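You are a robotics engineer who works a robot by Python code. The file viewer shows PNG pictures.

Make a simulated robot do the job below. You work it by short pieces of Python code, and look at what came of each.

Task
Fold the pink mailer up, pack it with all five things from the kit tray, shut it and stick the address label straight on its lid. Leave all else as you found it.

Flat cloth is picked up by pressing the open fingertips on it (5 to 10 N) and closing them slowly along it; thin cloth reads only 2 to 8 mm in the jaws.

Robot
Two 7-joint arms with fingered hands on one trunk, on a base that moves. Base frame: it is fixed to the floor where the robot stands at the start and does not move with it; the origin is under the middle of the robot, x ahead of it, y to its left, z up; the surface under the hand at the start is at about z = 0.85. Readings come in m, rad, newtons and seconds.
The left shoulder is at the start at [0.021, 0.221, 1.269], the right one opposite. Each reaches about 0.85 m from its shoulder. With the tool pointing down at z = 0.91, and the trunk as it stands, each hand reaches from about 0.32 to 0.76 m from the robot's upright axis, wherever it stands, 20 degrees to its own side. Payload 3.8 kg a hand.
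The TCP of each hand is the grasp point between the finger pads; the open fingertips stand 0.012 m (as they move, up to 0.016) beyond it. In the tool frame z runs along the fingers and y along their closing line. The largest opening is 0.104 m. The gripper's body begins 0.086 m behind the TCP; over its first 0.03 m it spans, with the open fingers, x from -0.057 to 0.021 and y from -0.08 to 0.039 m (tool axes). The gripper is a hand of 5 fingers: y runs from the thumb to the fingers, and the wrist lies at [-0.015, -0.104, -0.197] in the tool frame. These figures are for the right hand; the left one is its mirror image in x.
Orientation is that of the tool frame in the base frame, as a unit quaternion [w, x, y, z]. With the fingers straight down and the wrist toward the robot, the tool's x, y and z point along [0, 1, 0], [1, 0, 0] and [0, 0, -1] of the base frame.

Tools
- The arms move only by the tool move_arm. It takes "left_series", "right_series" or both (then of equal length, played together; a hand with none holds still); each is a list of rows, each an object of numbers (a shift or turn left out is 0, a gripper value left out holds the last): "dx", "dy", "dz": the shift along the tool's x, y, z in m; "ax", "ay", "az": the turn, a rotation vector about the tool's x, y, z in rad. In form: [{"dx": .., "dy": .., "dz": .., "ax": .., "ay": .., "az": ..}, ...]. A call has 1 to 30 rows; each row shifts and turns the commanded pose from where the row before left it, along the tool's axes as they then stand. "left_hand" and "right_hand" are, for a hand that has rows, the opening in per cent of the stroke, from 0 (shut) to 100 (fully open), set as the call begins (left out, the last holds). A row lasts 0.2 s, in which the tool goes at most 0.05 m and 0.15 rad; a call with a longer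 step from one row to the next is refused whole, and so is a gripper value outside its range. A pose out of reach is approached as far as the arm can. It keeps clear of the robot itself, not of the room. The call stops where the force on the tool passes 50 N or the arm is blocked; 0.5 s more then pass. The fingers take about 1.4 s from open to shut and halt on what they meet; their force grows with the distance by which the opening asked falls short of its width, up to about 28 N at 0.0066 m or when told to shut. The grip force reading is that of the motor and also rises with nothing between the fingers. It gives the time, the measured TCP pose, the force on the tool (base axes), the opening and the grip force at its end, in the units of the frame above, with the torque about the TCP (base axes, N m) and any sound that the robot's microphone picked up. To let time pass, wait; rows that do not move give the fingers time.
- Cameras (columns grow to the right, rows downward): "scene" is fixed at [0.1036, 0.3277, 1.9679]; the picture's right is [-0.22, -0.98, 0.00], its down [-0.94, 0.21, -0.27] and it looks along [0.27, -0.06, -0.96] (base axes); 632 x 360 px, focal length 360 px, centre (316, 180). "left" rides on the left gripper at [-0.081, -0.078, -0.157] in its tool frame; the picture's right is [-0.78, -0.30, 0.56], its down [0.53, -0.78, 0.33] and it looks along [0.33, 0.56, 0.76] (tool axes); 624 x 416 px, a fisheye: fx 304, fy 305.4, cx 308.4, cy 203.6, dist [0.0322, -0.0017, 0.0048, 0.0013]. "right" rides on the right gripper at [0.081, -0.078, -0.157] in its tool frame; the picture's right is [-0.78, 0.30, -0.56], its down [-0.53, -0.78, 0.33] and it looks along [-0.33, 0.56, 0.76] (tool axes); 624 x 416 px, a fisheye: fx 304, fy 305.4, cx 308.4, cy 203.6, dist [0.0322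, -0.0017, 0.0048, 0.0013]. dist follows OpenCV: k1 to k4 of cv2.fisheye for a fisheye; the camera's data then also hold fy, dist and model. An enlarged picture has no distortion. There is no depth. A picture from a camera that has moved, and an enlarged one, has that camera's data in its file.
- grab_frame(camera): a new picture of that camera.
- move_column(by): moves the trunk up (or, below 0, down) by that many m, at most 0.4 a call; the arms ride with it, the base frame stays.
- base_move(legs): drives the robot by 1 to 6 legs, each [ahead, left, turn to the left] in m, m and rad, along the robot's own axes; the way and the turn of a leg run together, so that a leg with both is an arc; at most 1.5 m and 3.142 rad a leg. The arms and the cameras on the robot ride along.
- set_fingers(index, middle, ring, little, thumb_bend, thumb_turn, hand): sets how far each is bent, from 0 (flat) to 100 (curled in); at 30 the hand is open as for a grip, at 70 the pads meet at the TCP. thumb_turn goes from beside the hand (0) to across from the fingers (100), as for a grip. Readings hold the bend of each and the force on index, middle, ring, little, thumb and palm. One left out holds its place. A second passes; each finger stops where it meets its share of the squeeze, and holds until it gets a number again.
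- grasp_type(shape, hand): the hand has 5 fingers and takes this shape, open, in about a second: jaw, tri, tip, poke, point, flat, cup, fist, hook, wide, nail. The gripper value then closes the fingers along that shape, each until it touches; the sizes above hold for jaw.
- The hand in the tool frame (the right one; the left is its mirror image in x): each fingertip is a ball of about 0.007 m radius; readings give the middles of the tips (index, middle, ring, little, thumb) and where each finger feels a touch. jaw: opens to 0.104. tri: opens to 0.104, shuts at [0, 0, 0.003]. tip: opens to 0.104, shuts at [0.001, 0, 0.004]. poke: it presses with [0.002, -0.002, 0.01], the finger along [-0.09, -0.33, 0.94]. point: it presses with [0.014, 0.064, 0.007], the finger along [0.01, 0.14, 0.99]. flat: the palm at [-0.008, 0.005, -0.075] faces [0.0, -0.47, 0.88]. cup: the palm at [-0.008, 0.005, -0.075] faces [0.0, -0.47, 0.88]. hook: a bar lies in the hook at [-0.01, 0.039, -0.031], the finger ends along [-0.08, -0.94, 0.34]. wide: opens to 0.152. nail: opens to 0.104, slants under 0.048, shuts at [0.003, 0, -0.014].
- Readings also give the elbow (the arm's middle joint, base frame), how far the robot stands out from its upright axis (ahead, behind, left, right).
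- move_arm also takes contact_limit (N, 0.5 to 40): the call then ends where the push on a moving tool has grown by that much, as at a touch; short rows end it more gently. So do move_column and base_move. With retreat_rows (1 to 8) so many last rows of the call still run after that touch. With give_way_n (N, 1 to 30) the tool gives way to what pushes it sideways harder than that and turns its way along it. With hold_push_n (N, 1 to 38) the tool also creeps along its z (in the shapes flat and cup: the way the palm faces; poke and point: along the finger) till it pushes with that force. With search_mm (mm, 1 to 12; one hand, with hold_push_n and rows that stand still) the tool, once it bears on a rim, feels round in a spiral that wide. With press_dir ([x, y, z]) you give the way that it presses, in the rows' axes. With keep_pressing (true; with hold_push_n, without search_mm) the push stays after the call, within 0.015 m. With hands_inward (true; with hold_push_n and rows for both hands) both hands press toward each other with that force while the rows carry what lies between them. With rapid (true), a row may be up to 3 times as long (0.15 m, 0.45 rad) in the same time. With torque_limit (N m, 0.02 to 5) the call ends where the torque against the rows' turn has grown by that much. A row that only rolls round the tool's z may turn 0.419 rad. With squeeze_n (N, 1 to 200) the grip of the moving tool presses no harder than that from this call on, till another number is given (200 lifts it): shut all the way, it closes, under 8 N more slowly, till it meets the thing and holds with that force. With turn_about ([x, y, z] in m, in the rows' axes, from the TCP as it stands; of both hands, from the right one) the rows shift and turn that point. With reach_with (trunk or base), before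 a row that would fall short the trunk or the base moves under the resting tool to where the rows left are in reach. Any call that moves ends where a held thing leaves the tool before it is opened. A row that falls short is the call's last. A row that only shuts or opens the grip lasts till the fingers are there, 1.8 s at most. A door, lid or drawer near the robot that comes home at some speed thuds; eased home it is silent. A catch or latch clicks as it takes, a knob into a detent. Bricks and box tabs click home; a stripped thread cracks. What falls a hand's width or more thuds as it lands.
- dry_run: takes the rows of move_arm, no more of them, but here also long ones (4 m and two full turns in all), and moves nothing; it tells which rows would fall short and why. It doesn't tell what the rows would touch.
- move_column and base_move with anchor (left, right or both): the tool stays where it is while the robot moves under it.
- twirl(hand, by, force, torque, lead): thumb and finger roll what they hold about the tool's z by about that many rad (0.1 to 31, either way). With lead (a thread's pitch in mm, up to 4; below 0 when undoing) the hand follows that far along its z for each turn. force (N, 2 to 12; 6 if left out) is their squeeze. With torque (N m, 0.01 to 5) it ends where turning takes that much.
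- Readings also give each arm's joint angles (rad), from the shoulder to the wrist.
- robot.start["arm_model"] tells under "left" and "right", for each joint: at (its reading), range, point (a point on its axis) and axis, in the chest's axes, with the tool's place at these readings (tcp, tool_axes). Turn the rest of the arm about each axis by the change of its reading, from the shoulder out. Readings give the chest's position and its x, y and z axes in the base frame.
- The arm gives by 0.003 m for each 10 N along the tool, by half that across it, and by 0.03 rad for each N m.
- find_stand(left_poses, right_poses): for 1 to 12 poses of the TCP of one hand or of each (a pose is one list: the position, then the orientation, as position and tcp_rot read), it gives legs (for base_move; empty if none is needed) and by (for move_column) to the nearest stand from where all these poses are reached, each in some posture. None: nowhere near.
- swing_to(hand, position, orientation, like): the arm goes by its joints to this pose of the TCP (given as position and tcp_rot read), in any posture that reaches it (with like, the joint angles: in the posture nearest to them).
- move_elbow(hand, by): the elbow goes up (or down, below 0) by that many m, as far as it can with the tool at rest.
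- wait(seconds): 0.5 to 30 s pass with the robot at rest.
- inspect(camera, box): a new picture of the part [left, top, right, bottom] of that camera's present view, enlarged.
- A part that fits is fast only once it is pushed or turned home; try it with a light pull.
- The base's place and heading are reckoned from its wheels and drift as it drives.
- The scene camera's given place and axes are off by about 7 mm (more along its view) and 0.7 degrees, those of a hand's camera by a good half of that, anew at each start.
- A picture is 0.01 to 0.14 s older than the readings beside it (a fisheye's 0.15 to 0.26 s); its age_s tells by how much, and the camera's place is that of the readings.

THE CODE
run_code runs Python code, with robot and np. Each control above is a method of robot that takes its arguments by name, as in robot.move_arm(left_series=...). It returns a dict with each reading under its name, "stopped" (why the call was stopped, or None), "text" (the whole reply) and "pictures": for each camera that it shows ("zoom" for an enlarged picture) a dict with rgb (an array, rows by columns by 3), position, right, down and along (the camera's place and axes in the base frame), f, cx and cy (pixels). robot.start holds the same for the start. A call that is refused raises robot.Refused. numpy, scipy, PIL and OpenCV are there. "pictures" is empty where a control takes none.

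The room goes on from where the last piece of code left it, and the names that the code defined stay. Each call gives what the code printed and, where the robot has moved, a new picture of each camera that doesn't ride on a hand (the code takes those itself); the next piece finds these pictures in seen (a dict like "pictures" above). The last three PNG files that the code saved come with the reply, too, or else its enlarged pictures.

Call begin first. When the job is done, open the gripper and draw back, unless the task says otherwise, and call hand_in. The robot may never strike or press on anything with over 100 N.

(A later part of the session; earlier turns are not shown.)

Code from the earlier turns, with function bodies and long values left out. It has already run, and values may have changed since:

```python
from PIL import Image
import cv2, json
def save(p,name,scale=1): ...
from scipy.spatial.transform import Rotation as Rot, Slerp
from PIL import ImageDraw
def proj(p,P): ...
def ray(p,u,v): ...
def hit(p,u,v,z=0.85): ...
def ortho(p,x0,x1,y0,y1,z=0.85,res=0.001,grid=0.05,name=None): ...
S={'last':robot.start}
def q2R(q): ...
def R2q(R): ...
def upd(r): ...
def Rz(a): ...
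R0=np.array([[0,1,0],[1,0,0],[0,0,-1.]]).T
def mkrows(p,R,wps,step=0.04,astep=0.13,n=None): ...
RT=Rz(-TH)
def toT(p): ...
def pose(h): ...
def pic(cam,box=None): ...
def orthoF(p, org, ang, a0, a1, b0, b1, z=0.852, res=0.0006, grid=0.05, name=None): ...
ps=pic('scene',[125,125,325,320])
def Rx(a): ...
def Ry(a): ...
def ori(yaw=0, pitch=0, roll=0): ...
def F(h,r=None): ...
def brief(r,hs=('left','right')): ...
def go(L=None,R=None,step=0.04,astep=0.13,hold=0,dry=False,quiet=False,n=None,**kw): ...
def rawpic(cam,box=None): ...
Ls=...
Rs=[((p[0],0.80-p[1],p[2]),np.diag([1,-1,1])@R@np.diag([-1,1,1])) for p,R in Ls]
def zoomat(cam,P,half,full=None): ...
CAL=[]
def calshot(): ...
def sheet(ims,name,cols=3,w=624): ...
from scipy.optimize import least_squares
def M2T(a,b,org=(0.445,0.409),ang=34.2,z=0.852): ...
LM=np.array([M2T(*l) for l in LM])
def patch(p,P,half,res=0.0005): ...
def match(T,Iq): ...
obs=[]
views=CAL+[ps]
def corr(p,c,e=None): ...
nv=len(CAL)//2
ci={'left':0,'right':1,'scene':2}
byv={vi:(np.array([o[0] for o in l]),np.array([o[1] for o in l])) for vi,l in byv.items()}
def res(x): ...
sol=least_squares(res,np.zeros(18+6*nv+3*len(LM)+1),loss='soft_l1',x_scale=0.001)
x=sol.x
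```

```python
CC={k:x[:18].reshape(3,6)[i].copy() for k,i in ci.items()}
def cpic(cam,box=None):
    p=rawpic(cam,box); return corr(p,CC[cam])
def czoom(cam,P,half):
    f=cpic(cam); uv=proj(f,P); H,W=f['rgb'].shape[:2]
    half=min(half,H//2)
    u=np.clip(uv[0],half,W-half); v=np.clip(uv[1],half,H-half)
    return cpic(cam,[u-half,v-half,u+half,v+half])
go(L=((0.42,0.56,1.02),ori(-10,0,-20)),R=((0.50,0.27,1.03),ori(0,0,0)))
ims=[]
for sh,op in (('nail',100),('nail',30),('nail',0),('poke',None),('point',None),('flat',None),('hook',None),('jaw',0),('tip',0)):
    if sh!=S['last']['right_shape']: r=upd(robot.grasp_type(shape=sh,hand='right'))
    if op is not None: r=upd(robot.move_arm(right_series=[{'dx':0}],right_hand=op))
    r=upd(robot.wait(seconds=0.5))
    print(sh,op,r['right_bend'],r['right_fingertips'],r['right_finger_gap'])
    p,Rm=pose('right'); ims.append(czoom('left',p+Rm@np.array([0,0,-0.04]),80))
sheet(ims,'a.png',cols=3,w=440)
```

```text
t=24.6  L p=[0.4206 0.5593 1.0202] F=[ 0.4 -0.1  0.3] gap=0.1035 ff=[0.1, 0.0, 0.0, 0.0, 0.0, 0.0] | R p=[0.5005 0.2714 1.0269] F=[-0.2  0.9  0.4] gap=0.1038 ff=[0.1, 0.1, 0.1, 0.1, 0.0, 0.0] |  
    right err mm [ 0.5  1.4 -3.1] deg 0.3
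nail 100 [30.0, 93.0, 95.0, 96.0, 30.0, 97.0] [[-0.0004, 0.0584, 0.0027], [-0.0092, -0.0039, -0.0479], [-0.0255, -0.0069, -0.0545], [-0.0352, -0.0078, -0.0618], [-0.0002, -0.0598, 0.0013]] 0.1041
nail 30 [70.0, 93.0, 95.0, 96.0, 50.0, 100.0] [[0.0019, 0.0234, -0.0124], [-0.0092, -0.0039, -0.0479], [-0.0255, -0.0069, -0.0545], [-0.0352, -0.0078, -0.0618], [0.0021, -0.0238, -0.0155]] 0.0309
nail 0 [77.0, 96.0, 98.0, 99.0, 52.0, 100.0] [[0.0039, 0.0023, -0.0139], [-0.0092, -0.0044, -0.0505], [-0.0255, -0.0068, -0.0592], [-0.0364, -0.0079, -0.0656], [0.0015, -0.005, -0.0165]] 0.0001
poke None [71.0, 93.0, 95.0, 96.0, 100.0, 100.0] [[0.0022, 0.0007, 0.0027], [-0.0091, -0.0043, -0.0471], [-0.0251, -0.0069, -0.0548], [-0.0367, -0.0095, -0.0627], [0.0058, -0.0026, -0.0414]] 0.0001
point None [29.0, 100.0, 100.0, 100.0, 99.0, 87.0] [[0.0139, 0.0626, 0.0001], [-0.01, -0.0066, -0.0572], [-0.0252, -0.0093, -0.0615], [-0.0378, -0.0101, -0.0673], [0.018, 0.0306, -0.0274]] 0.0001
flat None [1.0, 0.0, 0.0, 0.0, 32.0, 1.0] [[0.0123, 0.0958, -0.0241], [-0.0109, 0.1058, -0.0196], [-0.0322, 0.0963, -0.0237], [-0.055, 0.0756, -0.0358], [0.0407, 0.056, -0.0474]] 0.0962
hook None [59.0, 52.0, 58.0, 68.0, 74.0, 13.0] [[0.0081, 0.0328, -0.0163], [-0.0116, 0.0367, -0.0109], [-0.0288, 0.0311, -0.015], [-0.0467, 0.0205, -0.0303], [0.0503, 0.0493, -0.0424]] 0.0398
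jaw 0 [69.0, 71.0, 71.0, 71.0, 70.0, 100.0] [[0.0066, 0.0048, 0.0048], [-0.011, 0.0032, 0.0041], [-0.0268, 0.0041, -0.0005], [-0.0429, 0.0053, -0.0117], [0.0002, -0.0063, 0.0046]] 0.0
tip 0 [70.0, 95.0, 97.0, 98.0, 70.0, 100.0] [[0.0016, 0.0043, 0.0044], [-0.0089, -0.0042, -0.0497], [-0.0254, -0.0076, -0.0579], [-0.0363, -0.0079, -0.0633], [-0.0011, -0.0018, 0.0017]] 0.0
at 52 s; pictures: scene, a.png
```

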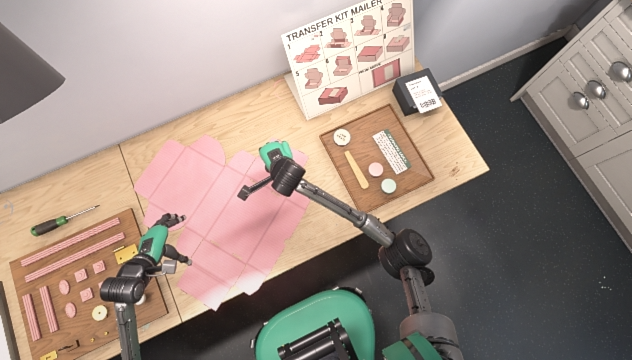

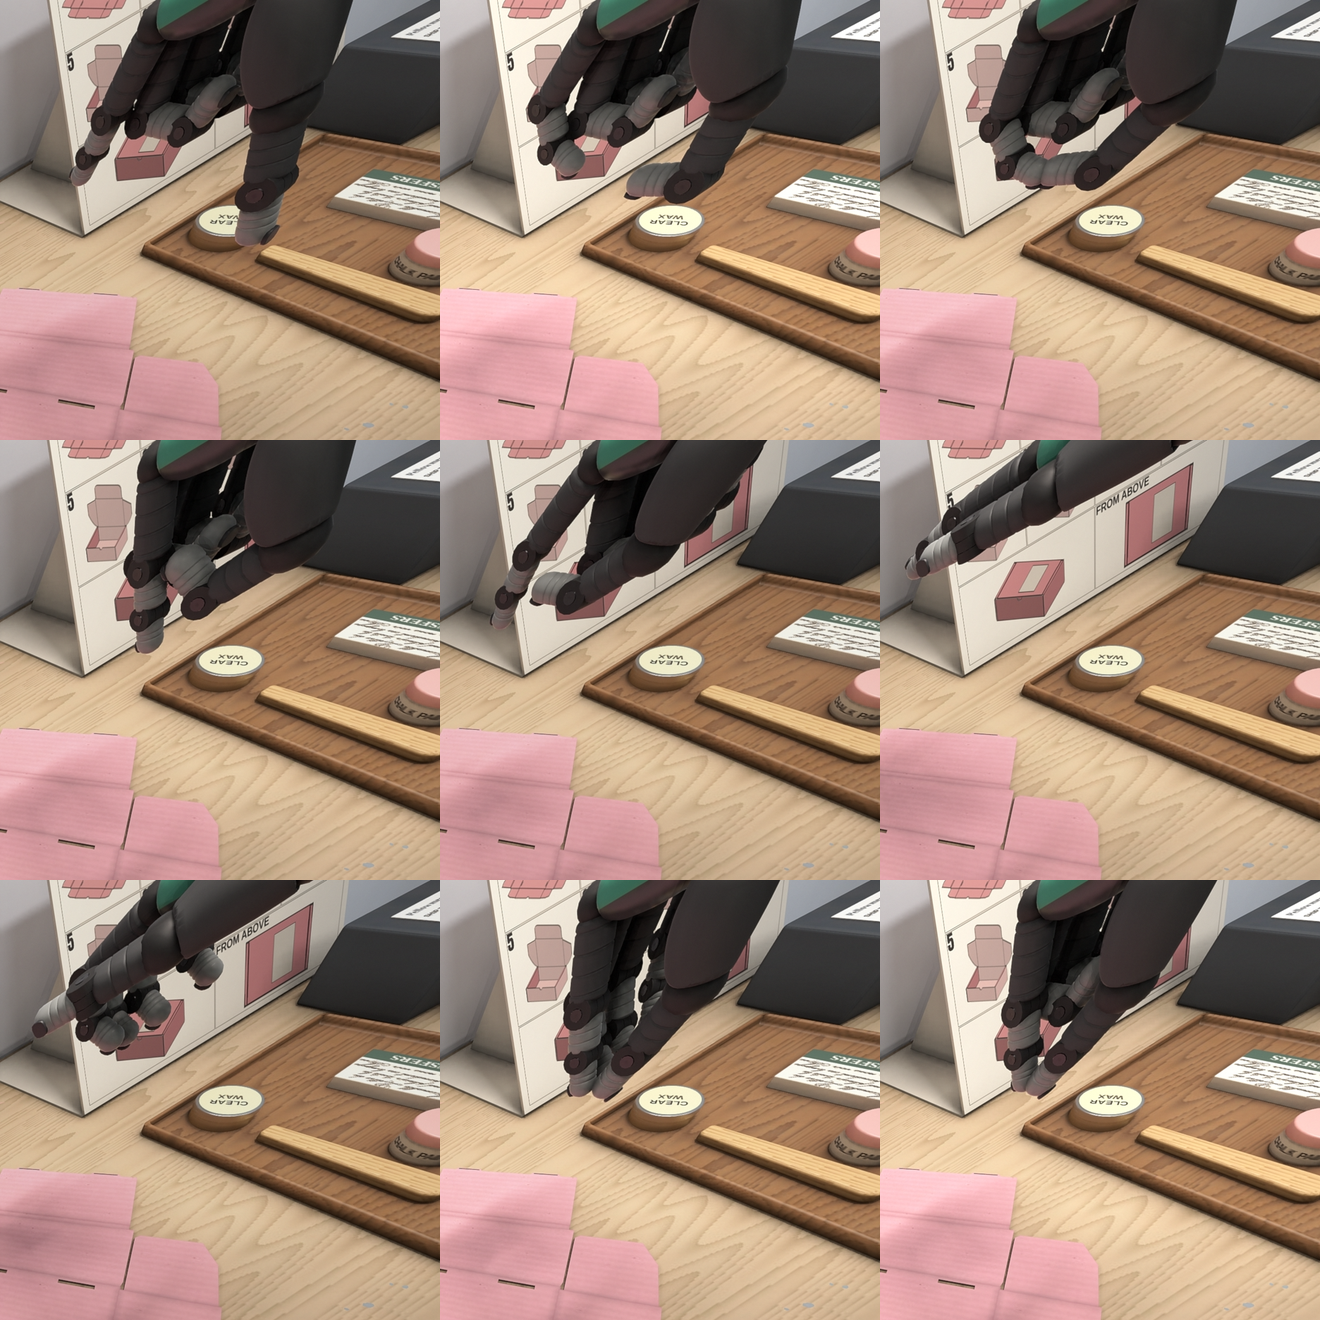

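```python
def planeview(p,O,ex,ey,x0,x1,y0,y1,res=0.0003,grid=0.02):
    # picture of the plane through O; ex to the right, ey downward
    xs=np.arange(x0,x1,res); ys=np.arange(y0,y1,res); X,Y=np.meshgrid(xs,ys)
    W=O+X[...,None]*ex+Y[...,None]*ey; uv=proj(p,W).astype('float32')
    im=cv2.remap(np.asarray(p['rgb']).astype('uint8'),uv[...,0],uv[...,1],cv2.INTER_CUBIC)
    im=(255*(im/255.)**0.7).astype('uint8')
    I=Image.fromarray(im); d=ImageDraw.Draw(I,'RGBA')
    for x in np.arange(np.ceil(x0/grid)*grid,x1,grid):
        u=(x-x0)/res; d.line([(u,0),(u,I.height)],fill=(0,255,255,90)); d.text((u+2,2),'%d'%round(x*1000),fill=(0,0,255,255))
    for y in np.arange(np.ceil(y0/grid)*grid,y1,grid):
        v=(y-y0)/res; d.line([(0,v),(I.width,v)],fill=(0,255,255,90)); d.text((2,v),'%d'%round(y*1000),fill=(0,0,255,255))
    return I
c=cpic('left'); print(c['position'])
go(L=((0.44,0.62,1.0),ori(-15,0,-30)))
c=cpic('left'); print(c['position'],c['along'])
pt=np.array([0.50,0.22,1.03])
d=c['position']-pt-np.array([0,0,0.03]); yaw=np.degrees(np.arctan2(-d[0],d[1])); roll=np.degrees(np.arctan2(d[2],np.hypot(d[0],d[1]))); print(yaw,roll)
go(R=(pt,ori(yaw,0,roll)))
ims=[]; HS={}
for sh,op in (('nail',44),('nail',20),('poke',None),('point',None),('jaw',100),('jaw',0)):
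    if sh!=S['last']['right_shape']: r=upd(robot.grasp_type(shape=sh,hand='right'))
    if op is not None: r=upd(robot.move_arm(right_series=[{'dx':0}],right_hand=op))
    r=upd(robot.wait(seconds=0.5))
    print(sh,op,r['right_bend'],r['right_fingertips'],r['right_finger_gap'])
    p,Rm=pose('right'); z=czoom('left',p+Rm@np.array([0,0,-0.05]),90); HS[(sh,op)]=(z,p,Rm)
    ims.append(planeview(z,p+Rm[:,0]*0.004,Rm[:,1],Rm[:,2],-0.09,0.09,-0.14,0.03))
sheet(ims[:4],'a.png',cols=2,w=600); sheet(ims[4:],'b.png',cols=2,w=600)
```

```text
[0.3404 0.5507 1.1964]
t=53.2  L p=[0.4371 0.6213 0.9983] F=[ 0.2  0.1 -0.4] gap=0.1035 ff=[0.0, 0.0, 0.0, 0.1, 0.0, 0.1] |  
    left err mm [-2.9  1.3 -1.7] deg 0.3
[0.3662 0.6491 1.1759] [ 0.5033 -0.239  -0.8305]
17.316627168444654 14.465066934694255
t=54.5  R p=[0.4992 0.2176 1.0319] F=[-0.6  0.5 -0.8] gap=0.0000 ff=[0.1, 0.0, 0.0, 0.1, 0.0, 0.0] |  
    right err mm [-0.8 -2.4  1.9] deg 0.3
nail 44 [61.0, 93.0, 95.0, 96.0, 39.0, 100.0] [[0.0011, 0.03, -0.015], [-0.0081, -0.0033, -0.0464], [-0.0249, -0.0061, -0.0553], [-0.0356, -0.0083, -0.0615], [0.0015, -0.0307, -0.0152]] 0.0456
nail 20 [72.0, 93.0, 95.0, 96.0, 50.0, 100.0] [[0.0026, 0.0177, -0.0141], [-0.0081, -0.0033, -0.0464], [-0.0249, -0.0061, -0.0553], [-0.0356, -0.0083, -0.0615], [0.0031, -0.0178, -0.0156]] 0.0208
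poke None [71.0, 93.0, 95.0, 96.0, 100.0, 100.0] [[0.0018, 0.0004, 0.003], [-0.0099, -0.0037, -0.0468], [-0.0249, -0.0062, -0.0552], [-0.0375, -0.0078, -0.0622], [0.0071, -0.0035, -0.0411]] 0.0
point None [29.0, 100.0, 100.0, 100.0, 99.0, 87.0] [[0.0126, 0.059, 0.0029], [-0.0093, -0.0066, -0.0579], [-0.0244, -0.0107, -0.0634], [-0.037, -0.0099, -0.0669], [0.0185, 0.0305, -0.0267]] 0.0
jaw 100 [30.0, 30.0, 30.0, 30.0, 34.0, 97.0] [[0.0062, 0.058, 0.0039], [-0.0118, 0.0594, 0.0043], [-0.0279, 0.0591, -0.0006], [-0.0427, 0.0568, -0.0189], [0.0001, -0.0588, 0.0027]] 0.0985
jaw 0 [70.0, 71.0, 71.0, 71.0, 75.0, 100.0] [[0.0067, 0.0041, 0.0039], [-0.0109, 0.0018, 0.0029], [-0.0276, 0.0036, 0.0009], [-0.0429, 0.0057, -0.0126], [-0.0009, 0.0015, 0.0011]] 0.0
at 70 s; pictures: scene, a.png, b.png
```

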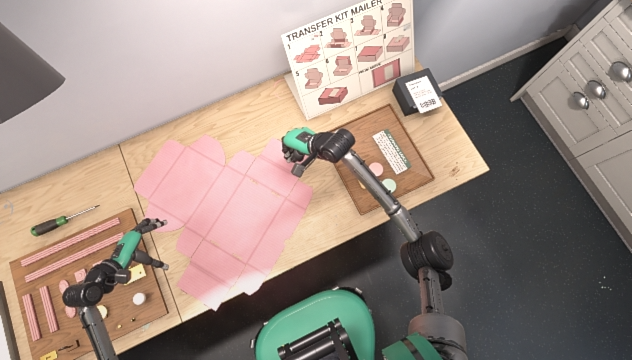

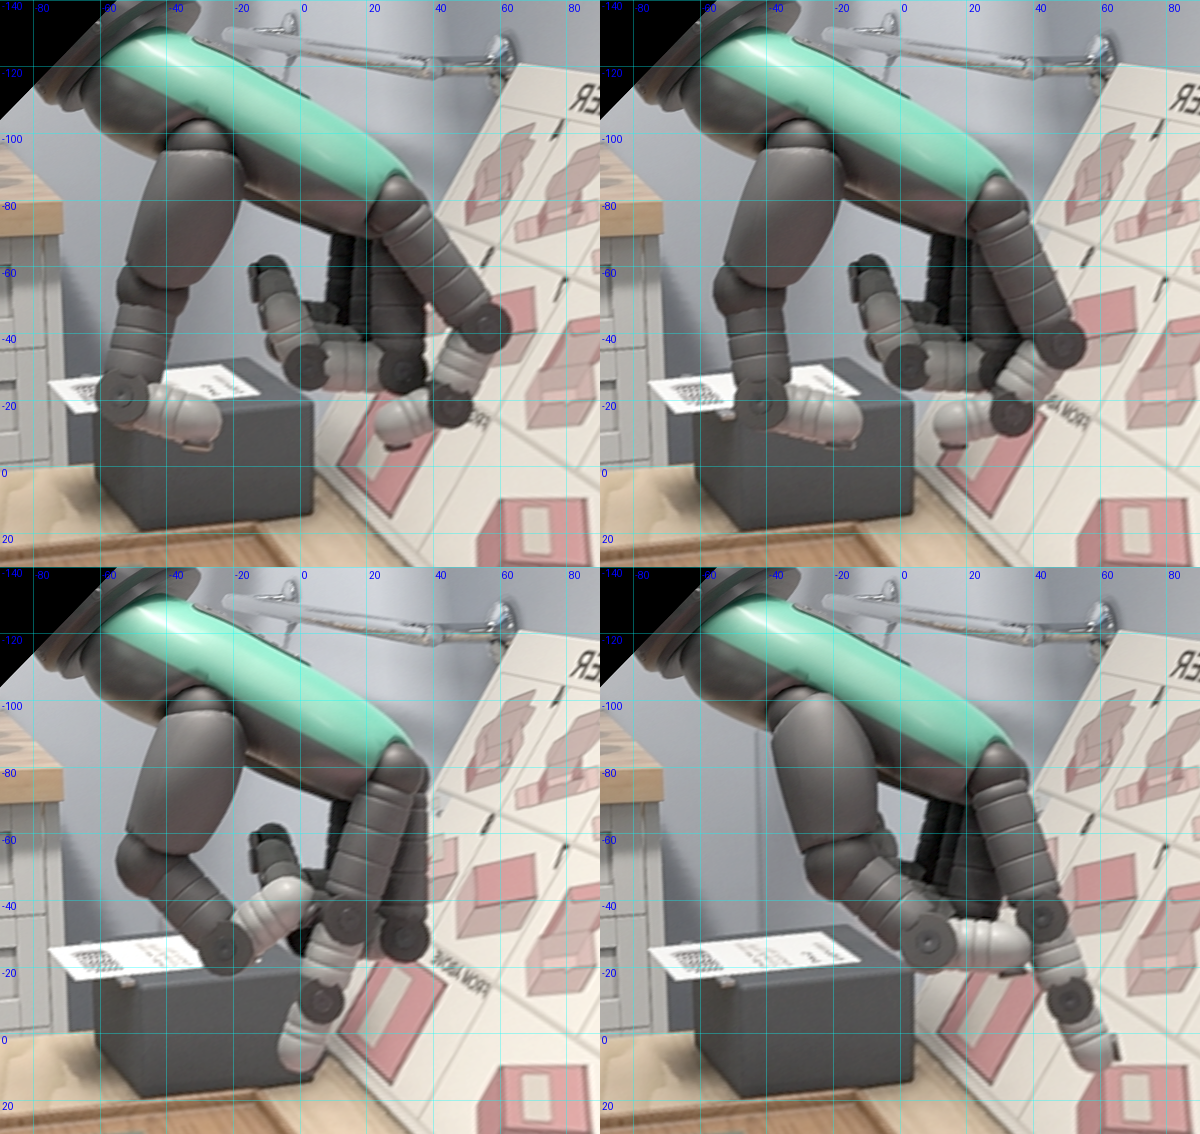

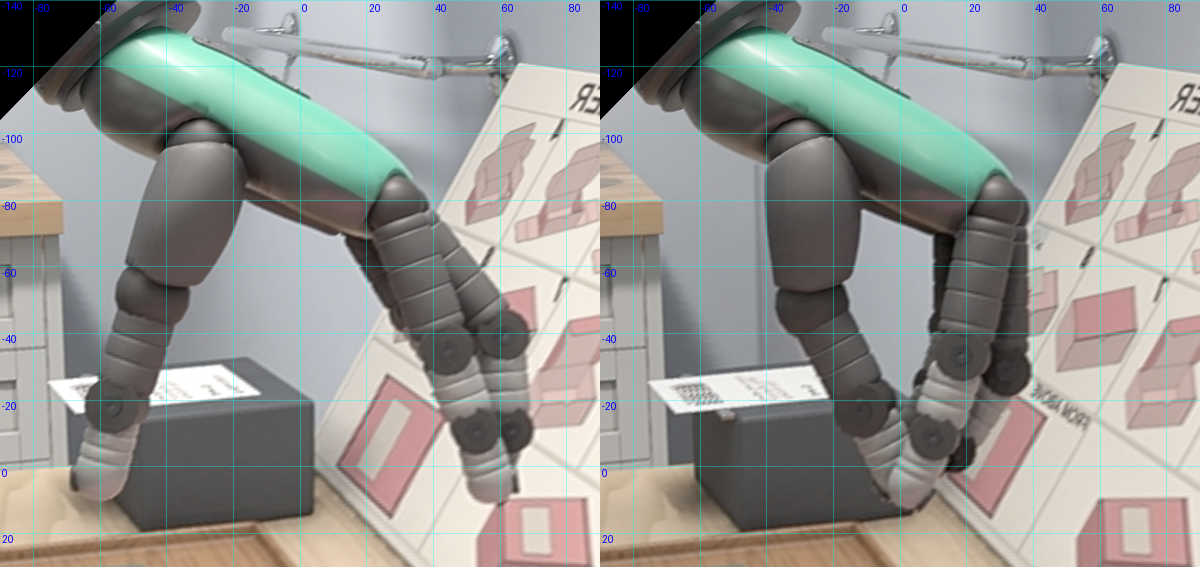

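```python
def grip(h,val,n=1,**kw):
    return upd(robot.move_arm(**{h+'_series':[{'dx':0.0}]*n,h+'_hand':val},**kw))
def shape(h,s): return upd(robot.grasp_type(shape=s,hand=h))
def wait(t=0.5): return upd(robot.wait(seconds=t))
def tips(h):
    p,R=pose(h); return p+np.array(S['last'][h+'_fingertips'])@R.T
grip('right',100)
go(L=((0.42,0.68,1.05),ori(-15,0,-10)),R=((0.447,0.411,0.90),ori(50)))
r=go(R=((0.447,0.411,0.855),None),step=0.005,contact_limit=3)
print(r['text']); print(tips('right'))
```

```text
t=77.5  L p=[0.4198 0.6808 1.0521] F=[-0.2  0.8 -0.5] gap=0.1035 ff=[0.0, 0.0, 0.0, 0.1, 0.0, 0.0] | R p=[0.4471 0.4128 0.8988] F=[-0.  -0.9 -1. ] gap=0.0980 ff=[0.0, 0.1, 0.1, 0.0, 0.0, 0.0] |  
t=79.8  R p=[0.4472 0.411  0.8643] F=[ 0.2 -0.6  0.5] gap=0.0979 ff=[0.0, 0.1, 0.0, 0.0, 0.0, 0.0] | STOP: stopped in row 9 (right hand): the force on the tool changed by as much as was asked; the commanded pose now lies on the row's line, as far along as the tool got {'stopped in row 9 (right hand)': "the force on the tool changed by as much as was asked; the commanded pose now lies on the row's line, as far along as the tool got"}
    right err mm [0.2 0.  9.3] deg 0.1
time: 79.8
left_position: [0.2535, 0.759, 1.0517]
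left_tcp_rot: [0.059, 0.715, 0.694, -0.064]
left_wrist_force: [0.3, -0.4, -1.0]
left_moment: [0.01, 0.0, 0.0]
left_finger_gap: 0.1035
left_finger_force: 0.0
left_shape: jaw
left_bend: [30.0, 30.0, 30.0, 30.0, 30.0, 97.0]
left_finger forces: [0.2, 0.0, 0.0, 0.0, 0.0, 0.0]
left_fingertips: [[-0.0058, 0.0571, 0.0031], [0.0112, 0.0594, 0.004], [0.0284, 0.0597, 0.0001], [0.0425, 0.0571, -0.0184], [0.0006, -0.0585, 0.0021]]
left_joint angles: [0.527, 0.763, -0.157, 1.808, 1.005, -1.449, 0.14]
left_elbow: [-0.1387, 0.8134, 1.0939]
right_position: [0.3415, 0.5023, 0.8643]
right_tcp_rot: [0.002, 0.229, 0.973, 0.001]
right_wrist_force: [0.3, -0.5, 0.5]
right_moment: [0.01, -0.03, 0.02]
right_finger_gap: 0.0979
right_finger_force: 0.1
right_shape: jaw
right_bend: [32.0, 30.0, 30.0, 30.0, 33.0, 97.0]
right_finger forces: [0.0, 0.1, 0.0, 0.0, 0.0, 0.0]
right_fingertips: [[0.0062, 0.056, 0.0045], [-0.0112, 0.0591, 0.0039], [-0.0277, 0.059, -0.0003], [-0.0433, 0.0571, -0.0189], [0.0002, -0.0598, 0.0022]]
right_joint angles: [0.731, 0.26, -0.836, 1.304, 0.796, -1.012, -0.236]
right_elbow: [0.0892, 0.1534, 1.059]
right joints allow a turn about the tool's z of: [1.92, -1.047]
trunk travel left (down, up): [-0.34, 0.116]
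robot x, y, heading: [-0.1881, 0.371, 0.225]
stands out: [0.625, 0.387, 0.495, 0.354]
chest position: [-0.2055, 0.3667, 1.2692]
chest axes: [[0.9727, 0.2289, -0.0377], [-0.229, 0.9734, -0.0002], [0.0366, 0.0088, 0.9993]]
stopped in row 9 (right hand): the force on the tool changed by as much as was asked; the commanded pose now lies on the row's line, as far along as the tool got
[[0.4782 0.4581 0.8599]
 [0.4936 0.4494 0.8606]
 [0.5062 0.4388 0.8649]
 [0.5169 0.4273 0.8835]
 [0.4088 0.3652 0.8619]]
at 80 s; pictures: scene
```

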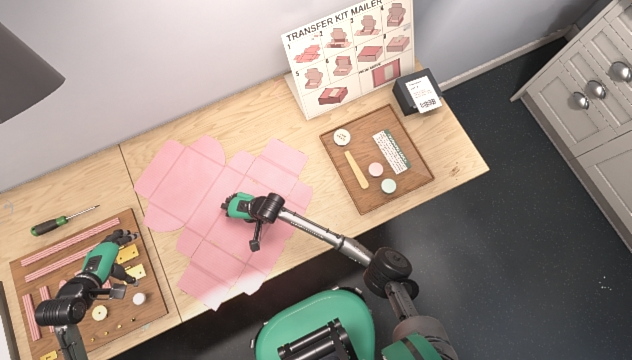

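```python
def brief(r,hs=('left','right')):
    s=''
    for h in hs:
        p=RT@np.array(r[h+'_position']); s+=' %s p=%s F=%s gap=%.4f ff=%s |'%(h[0].upper(),np.round(p,4),np.round(F(h,r),1),r[h+'_finger_gap'],r[h+'_finger forces'])
    ex=[k for k in r if k not in robot.start and 'joints allow' not in k and not k.startswith('stopped')]
    print('t=%.1f'%r['time'],s,('STOP: '+str(r['stopped'])[:110]) if r['stopped'] else '',{k:r[k] for k in ex} if ex else '')
r=upd(robot.move_arm(right_series=[{'dx':0}]*6,hold_push_n=7)); brief(r,['right'])
p,R=pose('right')
r=go(R=((0.447,0.405,p[2]),ori(15)),astep=0.04,hold_push_n=7)
print(r['right_fingertips'])
def top(box=[110,110,350,345],name='a.png',z=0.853,lim=(0.15,0.87,0.05,0.76),res=0.0007):
    p=cpic('scene',box); ortho(p,*lim,z=z,res=res,name=name); return p
top()
```

```text
t=83.5  R p=[0.4469 0.4107 0.8634] F=[-0.1 -0.4  5.9] gap=0.0979 ff=[0.0, 5.9, 0.0, 0.0, 0.4, 0.0] |  {'left_mean force': [-0.1, -0.04, -0.04], 'right_mean force': [-0.65, -1.08, 5.66], 'right_touch': [None, [-0.0088, 0.0627, 0.0106], None, None, [-0.0003, -0.0598, 0.0093]]}
t=87.3  R p=[0.4471 0.4079 0.8628] F=[-1.1  3.6  7.4] gap=0.1024 ff=[0.0, 7.0, 0.1, 0.0, 0.0, 0.0] |  {'right_touch': [None, [-0.0091, 0.0608, 0.0124], None, None, None]}
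[[0.0057, 0.0567, 0.0028], [-0.0125, 0.0588, 0.0035], [-0.0277, 0.059, -0.0003], [-0.0433, 0.0571, -0.0189], [-0.0004, -0.06, 0.0014]]
at 87 s; pictures: scene, a.png
```

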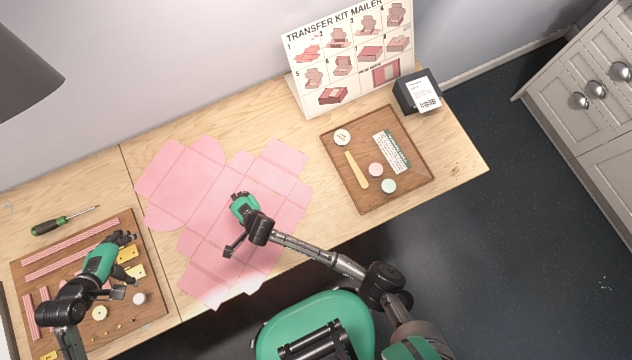

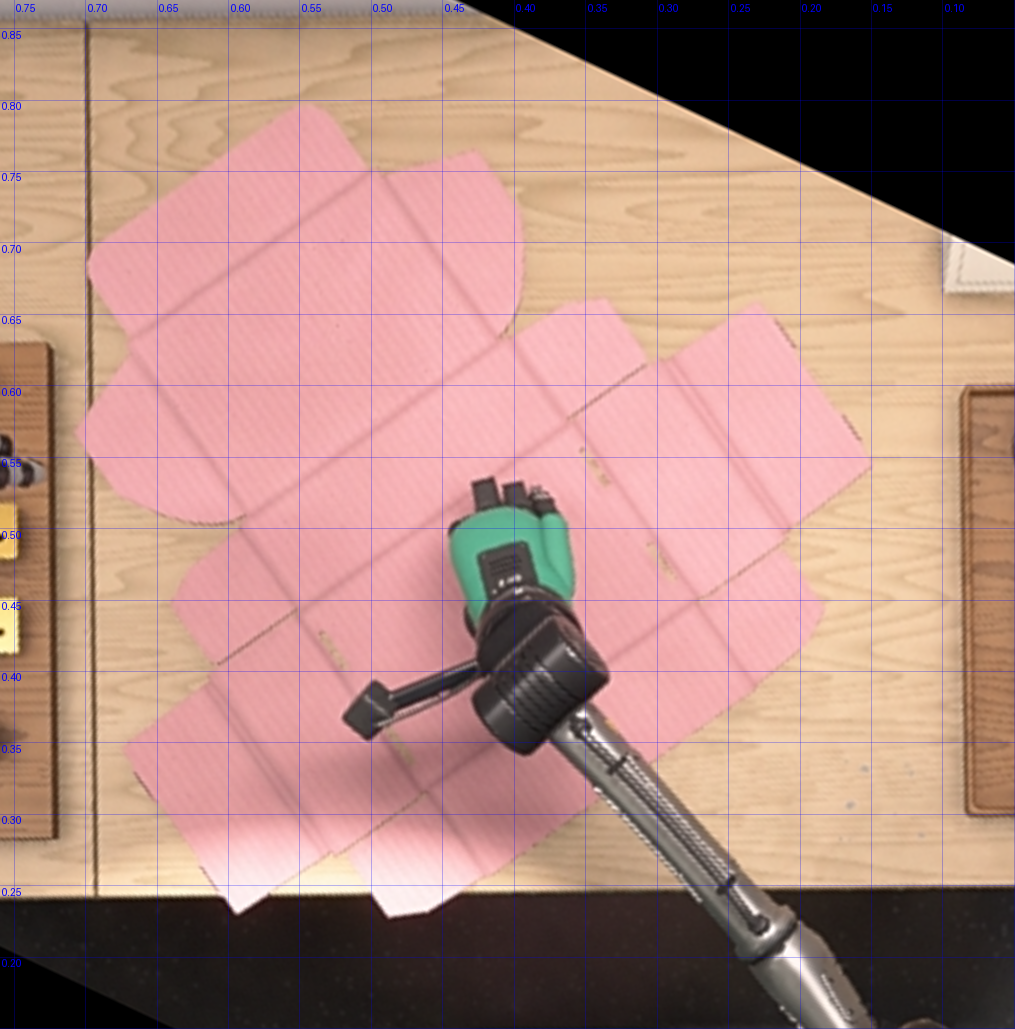

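```python
p,R=pose('right')
go(R=(p+[0,0,0.06],None))
r=shape('right','flat'); r=wait(); print(r['right_fingertips'])
def at(h,P,R,loc):
    return (np.asarray(P,float)-R@np.asarray(loc,float),R)
ft=np.array(r['right_fingertips']); 
Rf=ori(20,-5,0)
go(R=at('right',(0.56,0.49,0.875),Rf,ft[1]))
r=go(R=at('right',(0.56,0.49,0.85),Rf,ft[1]),step=0.005,contact_limit=2.5); print(tips('right'))
r=upd(robot.move_arm(right_series=[{'dx':0}]*5,hold_push_n=4,press_dir=list(Rf.T@[0,0,-1]))); brief(r,['right'])
p,R=pose('right')
r=go(R=(p+[0.0,-0.03,0],None),step=0.005,hold_push_n=4,press_dir=list(Rf.T@[0,0,-1]))
print(r['right_fingertips'])
top()
```

```text
t=88.2  R p=[0.4477 0.4058 0.9203] F=[-0.3 -0.8  0.1] gap=0.1026 ff=[0.0, 0.0, 0.1, 0.0, 0.1, 0.0] |  
    right err mm [ 0.6 -2.1 -2.5] deg 1.6
[[0.0117, 0.0962, -0.0253], [-0.0106, 0.1063, -0.0201], [-0.0329, 0.0978, -0.0244], [-0.0542, 0.0732, -0.0319], [0.0411, 0.0563, -0.0473]]
t=90.7  R p=[0.4568 0.4628 0.863 ] F=[-0.3  0.3 -0.3] gap=0.0960 ff=[0.0, 0.1, 0.0, 0.0, 0.0, 0.0] |  
t=92.3  R p=[0.4563 0.4651 0.8497] F=[1.3 0.3 3.1] gap=0.0960 ff=[0.0, 3.5, 0.0, 0.1, 0.0, 0.0] | STOP: stopped in row 5 (right hand): the force on the tool changed by as much as was asked; the commanded pose now l {'right_touch': [None, [-0.0108, 0.1053, -0.0118], None, None, None]}
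    right err mm [ 1.   2.  10.5] deg 0.8
[[0.5441 0.5096 0.8678]
 [0.5601 0.4913 0.8601]
 [0.5609 0.4682 0.8668]
 [0.5451 0.4405 0.8777]
 [0.4982 0.5242 0.8926]]
t=93.8  R p=[0.4552 0.4632 0.846 ] F=[-0.2  0.3  2.2] gap=0.0960 ff=[0.0, 2.6, 0.1, 0.0, 0.0, 0.0] |  {'left_mean force': [0.08, -0.09, -0.36], 'right_mean force': [0.25, 0.14, 1.7], 'right_touch': [None, [-0.0097, 0.1071, -0.0164], None, None, None]}
t=95.4  R p=[0.4552 0.4342 0.8451] F=[0.6 2.3 4.7] gap=0.0960 ff=[0.0, 3.8, 0.1, 0.0, 0.0, 0.0] |  {'right_touch': [None, [-0.0113, 0.1079, -0.0158], None, None, None]}
[[0.0117, 0.0962, -0.0253], [-0.0112, 0.1067, -0.0207], [-0.0329, 0.0978, -0.0244], [-0.0543, 0.0739, -0.0341], [0.0411, 0.0563, -0.0473]]
at 95 s; pictures: scene, a.png
```

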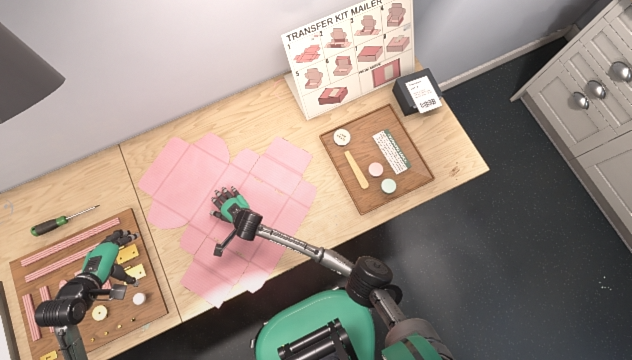

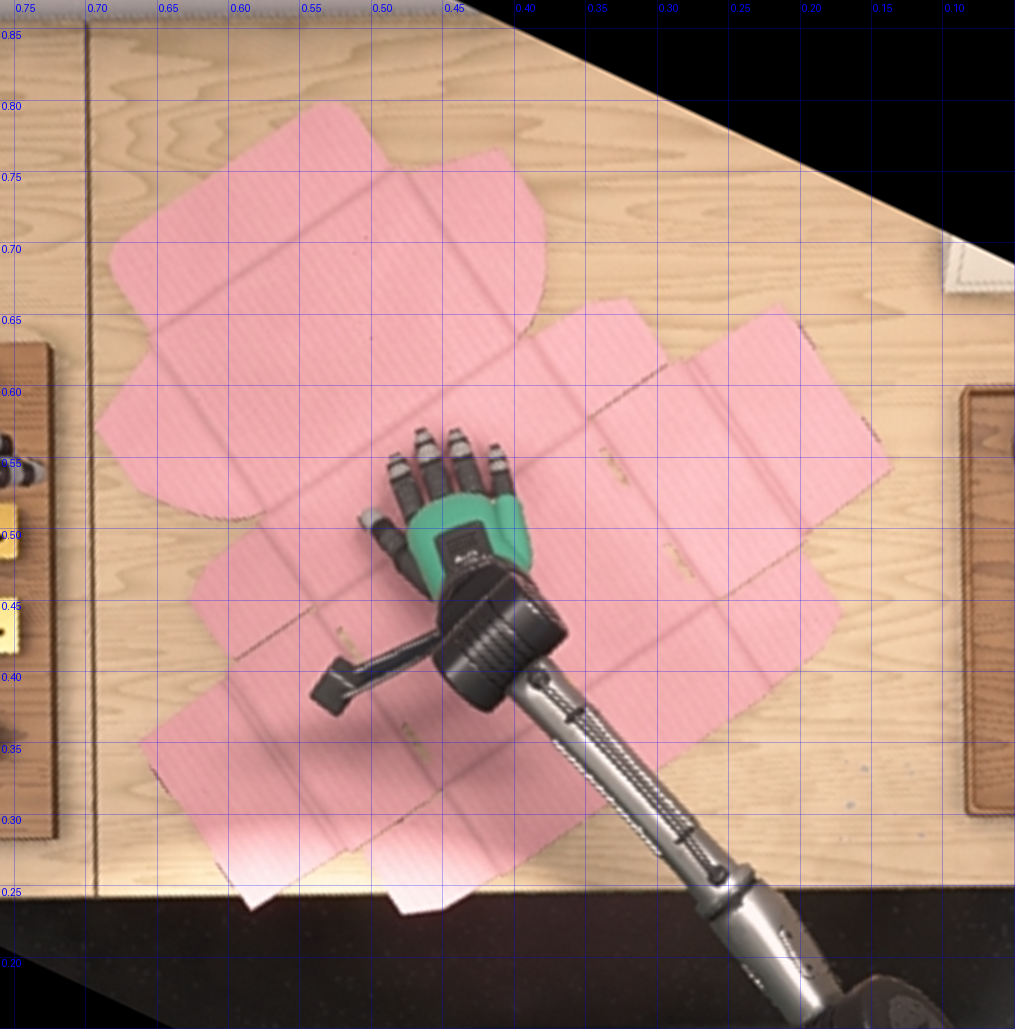

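```python
ZB=0.852
def T4(R=np.eye(3),t=(0,0,0)):
    T=np.eye(4); T[:3,:3]=R; T[:3,3]=t; return T
# every panel: local x outward from its hinge, y along the hinge, z inner face normal
def H(t,yaw,ang): return T4(Rz(yaw),t)@T4(Ry(-ang))
A2=0.076; B2=0.1183; HW=0.0746; BW=0.1153; LD=0.148; LB=0.107; HS_=0.075; RIM=0.007; HI=0.072
def mirror(P): return [(x,-y) for x,y in P]
EAR=[(0,0.003),(0.069,0.003),(0.0717,0.006),(0.0717,0.057),(0.048,0.070),(0,0.0735)]
DUST=[(0,0.002),(0.012,0.005),(0.026,0.014),(0.04,0.027),(0.052,0.043),(0.065,0.065),(0.065,0.118),(0,0.141)]
POLY={'base':[(-A2,-B2),(A2,-B2),(A2,B2),(-A2,B2)],
 'F':[(0,-BW),(HW,-BW),(HW,-0.011),(HW-0.008,-0.008),(HW-0.011,0),(HW-0.008,0.008),(HW,0.011),(HW,BW),(0,BW)],'B':[(0,-BW),(HW+0.0005,-BW),(HW+0.0005,BW),(0,BW)],
 'lid':[(0,-LB),(LD,-LB),(LD,LB),(0,LB)],'T':[(0,-0.1025),(0.052,-0.1025),(0.063,-0.096),(0.0686,-0.086),(0.0686,0.086),(0.063,0.096),(0.052,0.1025),(0,0.1025)],
 'eFL':EAR,'eFR':mirror(EAR),'eBL':mirror(EAR),'eBR':EAR,'dL':mirror(DUST),'dR':DUST}
for s in 'LR':
    POLY['S'+s]=[(0,-A2),(HS_,-A2),(HS_,A2),(0,A2)]; POLY['r'+s]=[(0,-0.073),(RIM,-0.073),(RIM,0.073),(0,0.073)]
    POLY['I'+s]=[(0,-0.073),(HI,-0.070),(HI,-0.052),(HI+0.003,-0.051),(HI+0.003,-0.029),(HI,-0.028),(HI,0.028),(HI+0.003,0.029),(HI+0.003,0.051),(HI,0.052),(HI,0.070),(0,0.073)]
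MS=dict(u=0.447,v=0.398,yaw=34.5,z=ZB,pitch=0,roll=0,**{k:0.0 for k in POLY if k!='base'})
def frames(m):
    T={}; T['base']=B=T4(Rz(m['yaw'])@Ry(m['pitch'])@Rx(m['roll']),(m['u'],m['v'],m['z']))
    T['F']=B@H((-A2,0,0),180,m['F']); T['B']=B@H((A2,0,0),0,m['B'])
    T['eFL']=T['F']@H((0,-BW,0),-90,m['eFL']); T['eFR']=T['F']@H((0,BW,0),90,m['eFR'])
    T['eBL']=T['B']@H((0,BW,0),90,m['eBL']); T['eBR']=T['B']@H((0,-BW,0),-90,m['eBR'])
    T['lid']=T['B']@H((HW+0.0005,0,0),0,m['lid']); T['T']=T['lid']@H((LD,0,0),0,m['T'])
    T['dL']=T['lid']@H((0,LB,0),90,m['dL']); T['dR']=T['lid']@H((0,-LB,0),-90,m['dR'])
    for s,sg in (('L',1),('R',-1)):
        T['S'+s]=B@H((0,sg*B2,0),sg*90,m['S'+s]); T['r'+s]=T['S'+s]@H((HS_,0,0),0,m['r'+s]); T['I'+s]=T['r'+s]@H((RIM,0,0),0,m['I'+s])
    return T
def PP(k,x,y,z=0,m=None):
    return (frames(m or MS)[k]@np.array([x,y,z,1.]))[:3]
def polys(m):
    T=frames(m); return {k:(np.array([(x,y,0,1.) for x,y in POLY[k]])@T[k].T)[:,:3] for k in POLY}
def overlay(p,m=None,scale=2,col=(0,60,255,200),pts=None):
    I=Image.fromarray(np.asarray(p['rgb']).astype('uint8')); I=I.resize((int(I.width*scale),int(I.height*scale)),Image.LANCZOS); d=ImageDraw.Draw(I,'RGBA')
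    if m is not False:
      for k,P in polys(m or MS).items():
        for i in range(len(P)):
            Q=np.linspace(P[i],P[(i+1)%len(P)],8)
            if ((Q-p['position'])@p['along']).min()<0.02: continue
            d.line([tuple(q) for q in (proj(p,Q)+0.5)*scale],fill=col,width=1)
    if pts is not None:
        for q in (proj(p,np.asarray(pts))+0.5)*scale: d.ellipse([q[0]-3,q[1]-3,q[0]+3,q[1]+3],outline=(255,255,0,255))
    return I
def pinkmask(p):
    im=np.asarray(p['rgb']).astype('float32'); s=im.sum(-1)+1
    r,g,b=im[...,0]/s,im[...,1]/s,im[...,2]/s
    pink=(r-g>0.045)&(g-b<0.02)&(s>150)
    wood=(g-b>0.035)&(r-g>0.01)&(s>250)
    return pink,wood
def silh(p,m,ss=1):
    Hh,W=p['rgb'].shape[:2]; im=np.zeros((Hh,W),np.uint8)
    for k,P in polys(m).items():
        Q=np.concatenate([np.linspace(P[i],P[(i+1)%len(P)],4)[:-1] for i in range(len(P))])
        if ((Q-p['position'])@p['along']).min()<0.01: continue
        cv2.fillPoly(im,[np.round(proj(p,Q)*16).astype(np.int32)],255,cv2.LINE_AA,4)
    return im.astype('float32')/255
from scipy.optimize import minimize
def fit(pics,keys,m=None,span=1.0,verbose=True):
    m=dict(m or MS); sc=np.array([0.004 if k in('u','v','z') else (1.0 if k in('yaw','pitch','roll') else 6.0) for k in keys])*span
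    ms=[pinkmask(p) for p in pics]; x0=np.array([m[k] for k in keys],float)
    def cost(x):
        mm=dict(m); mm.update(zip(keys,x0+x*sc)); c=0
        for p,(pk,wd) in zip(pics,ms):
            s=silh(p,mm); c+=((1-s)[pk].sum()+s[wd].sum())
        return c
    n=len(keys); x=np.zeros(n)
    for it,sz in enumerate((2,0.7)):
        o=minimize(cost,x,method='Nelder-Mead',options=dict(initial_simplex=np.vstack([x,x+np.eye(n)*sz]),xatol=0.02,fatol=2,maxfev=120*n)); x=o.x
    m.update(zip(keys,[float(a) for a in x0+x*sc]))
    if verbose: print('fit',{k:round(m[k],4 if k in'uvz' else 1) for k in keys},'cost',round(o.fun))
    return m
SB=[110,110,350,345]
p=cpic('scene',SB); MS=fit([p],['u','v','yaw']); overlay(p).save('a.png')
shape('left','flat')
```

```text
fit {'u': 0.4463, 'v': 0.3996, 'yaw': 34.5} cost 4810
at 96 s; pictures: scene, a.png
```

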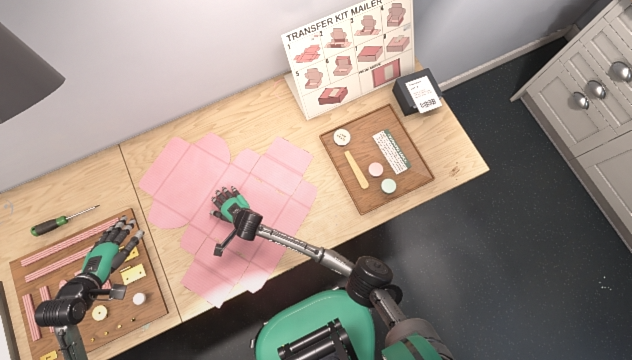

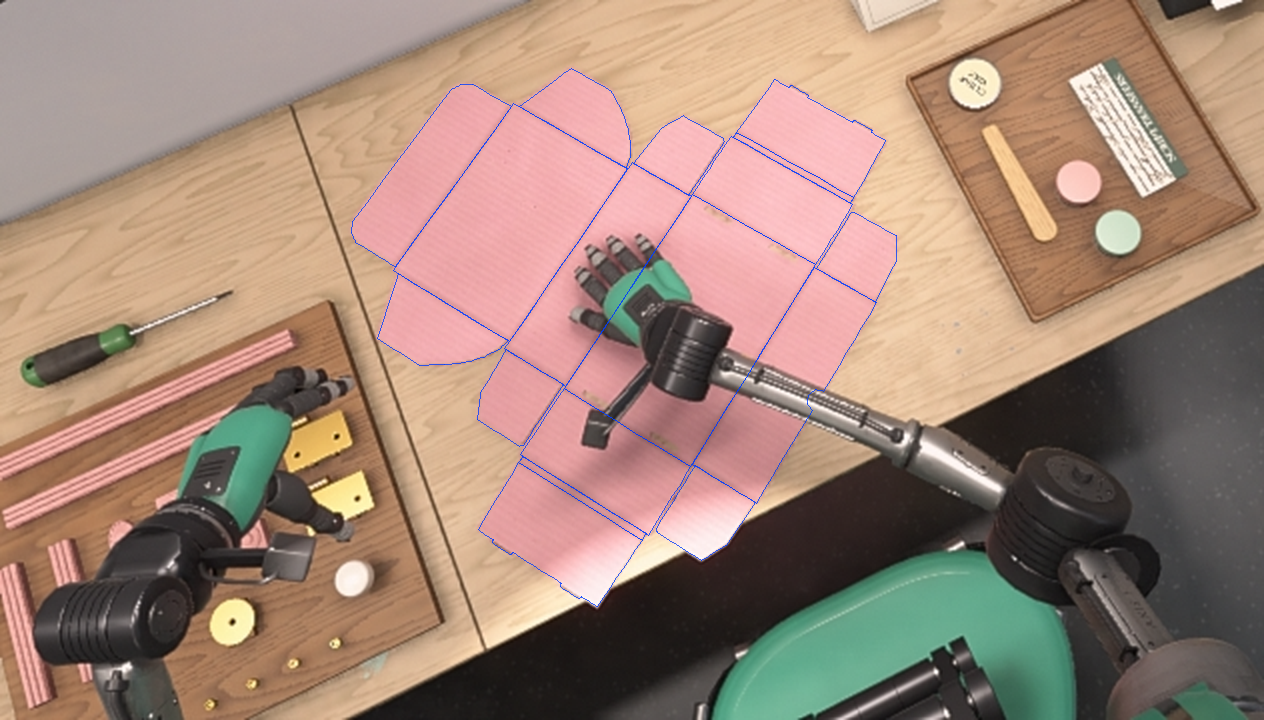

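```python
p,R=pose('right'); go(R=(p+[0,0,0.04],None),quiet=True)
FT={'right':np.array([-0.0106,0.1063,-0.0201]),'left':np.array([0.0106,0.1063,-0.0201])}
RfL=ori(-10,-5); RfR=ori(10,-5)
PL=(0.09,0.15); PR=(0.05,-0.15)
def dragw(m,z): 
    return at('left',np.r_[PP('base',*PL,m=m)[:2],z],RfL,FT['left']), at('right',np.r_[PP('base',*PR,m=m)[:2],z],RfR,FT['right'])
a,b=dragw(MS,0.90); go(L=a,R=b)
a,b=dragw(MS,0.866); go(L=a,R=b)
a,b=dragw(MS,0.8555); go(L=a,R=b,step=0.004,hold=2)
```

```text
t=98.9  L p=[0.3279 0.5823 0.8886] F=[-0.6  0.1 -0.3] gap=0.0964 ff=[0.1, 0.0, 0.0, 0.0, 0.1, 0.0] | R p=[0.4646 0.2956 0.8891] F=[-1.1 -1.   0.6] gap=0.0960 ff=[0.0, 0.1, 0.1, 0.0, 0.0, 0.0] |  
t=99.6  L p=[0.3272 0.582  0.8548] F=[ 0.6 -0.9  1.1] gap=0.0964 ff=[0.0, 0.0, 0.0, 0.0, 0.0, 0.0] | R p=[0.4648 0.2961 0.8573] F=[-0.5  0.8  0.2] gap=0.0960 ff=[0.0, 0.0, 0.0, 0.0, 0.0, 0.1] |  
t=101.3  L p=[0.328  0.5816 0.8459] F=[-0.7 -1.   2.5] gap=0.0964 ff=[0.1, 2.6, 0.0, 0.0, 0.0, 0.0] | R p=[0.4652 0.2973 0.8451] F=[1.  0.3 2.8] gap=0.0960 ff=[0.0, 2.3, 0.1, 0.0, 0.1, 0.0] |  {'left_mean force': [-0.87, 0.25, 2.38], 'left_touch': [None, [0.0115, 0.1067, -0.0145], None, None, None], 'right_mean force': [-0.39, -0.1, 2.64], 'right_touch': [None, [-0.0102, 0.1084, -0.017], None, None, None]}
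at 101 s; pictures: scene
```

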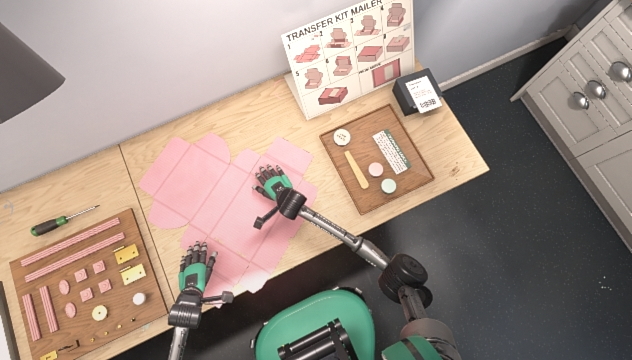

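```python
def dragto(u,v,yaw,z=0.855,N=6):
    Lw=[];Rw=[]
    for i in range(1,N+1):
        m=dict(MS); m['u']+=(u-MS['u'])*i/N; m['v']+=(v-MS['v'])*i/N; m['yaw']+=(yaw-MS['yaw'])*i/N
        a,b=dragw(m,z); Lw.append(a); Rw.append(b)
    go(L=Lw,R=Rw,step=0.009,hold=2)
    MS.update(u=u,v=v,yaw=yaw)
dragto(0.32,0.405,0)
p=cpic('scene',SB); MS=fit([p],['u','v','yaw'],span=3); overlay(p).save('a.png')
```

```text
t=107.0  L p=[0.3043 0.5663 0.8475] F=[0.1 2.9 6.4] gap=0.0964 ff=[0.0, 6.6, 0.1, 0.0, 0.0, 0.1] | R p=[0.2614 0.2468 0.8471] F=[1.1 0.6 5.3] gap=0.0960 ff=[0.0, 4.7, 0.0, 0.0, 0.0, 0.0] |  {'left_mean force': [0.11, 2.08, 5.95], 'left_touch': [None, [0.0109, 0.106, -0.0152], None, None, None], 'right_mean force': [1.39, 0.24, 5.21], 'right_touch': [None, [-0.011, 0.1071, -0.0154], None, None, None]}
    left err mm [2.1 3.  3.3] deg 1.1
fit {'u': 0.3689, 'v': 0.3895, 'yaw': 16.4} cost 6237
at 107 s; pictures: scene, a.png
```

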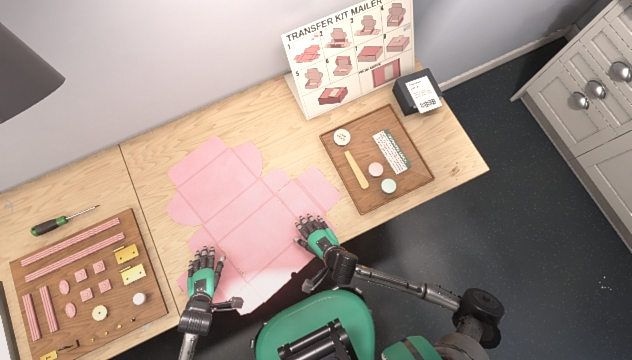

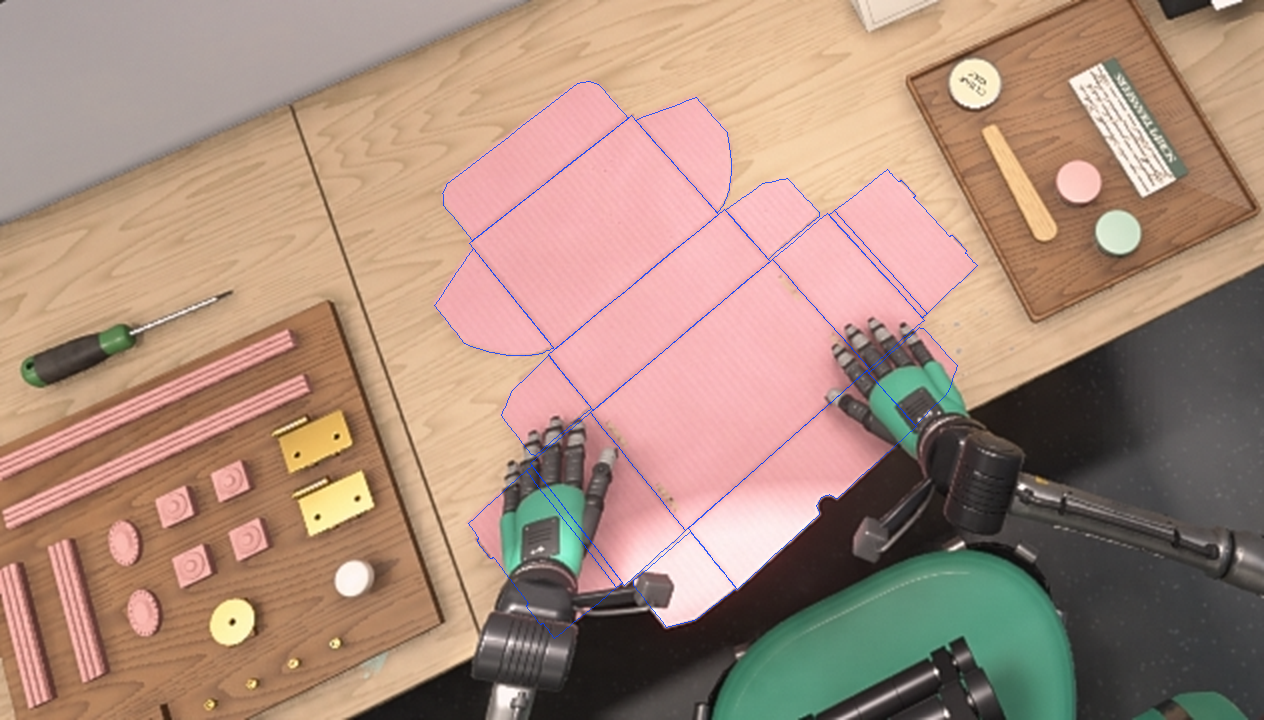

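```python
def lift(dz=0.03,hs=('left','right')):
    return go(**{h[0].upper():(pose(h)[0]+[0,0,dz],None) for h in hs},quiet=True)
lift(0.025)
PL=(0.12,0.14); PR=(0.12,-0.14)
a,b=dragw(MS,0.875); go(L=a,R=b,quiet=True)
a,b=dragw(MS,0.851); go(L=a,R=b,step=0.005,hold=2)
dragto(0.31,0.405,-1,z=0.851,N=4)
p=cpic('scene',SB); MS=fit([p],['u','v','yaw'],span=3); overlay(p).save('a.png')
```

```text
t=111.2  L p=[0.3377 0.5669 0.8421] F=[-1.4 -1.3  4.1] gap=0.0964 ff=[0.0, 4.7, 0.0, 0.1, 0.0, 0.0] | R p=[0.416  0.2785 0.8439] F=[-1.8  0.9  5.6] gap=0.0960 ff=[0.1, 4.5, 0.0, 0.0, 0.0, 0.1] |  {'left_mean force': [-1.16, -0.45, 4.63], 'left_touch': [None, [0.0106, 0.1094, -0.0172], None, None, None], 'right_mean force': [-1.64, -0.36, 3.93], 'right_touch': [None, [-0.0101, 0.1079, -0.0151], None, None, None]}
    left err mm [1.  1.  1.9] deg 1.5
    right err mm [ 0.4 -2.2  3.7] deg 1.2
t=114.5  L p=[0.3262 0.5503 0.843 ] F=[1.9 1.9 9.5] gap=0.0964 ff=[0.0, 9.7, 0.0, 0.0, 0.0, 0.0] | R p=[0.3213 0.2555 0.8441] F=[1.3 0.7 6.5] gap=0.0960 ff=[0.1, 7.3, 0.1, 0.1, 0.0, 0.0] |  {'left_mean force': [1.29, 2.0, 10.38], 'left_touch': [None, [0.011, 0.1071, -0.0153], None, None, None], 'right_mean force': [1.73, 0.76, 7.58], 'right_touch': [None, [-0.0108, 0.1079, -0.0163], None, None, None]}
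    left err mm [ 1.6 -0.9  2.8] deg 1.2
    right err mm [1.6 0.8 3.9] deg 1.2
fit {'u': 0.3131, 'v': 0.4044, 'yaw': 0.8} cost 5685
at 114 s; pictures: scene, a.png
```

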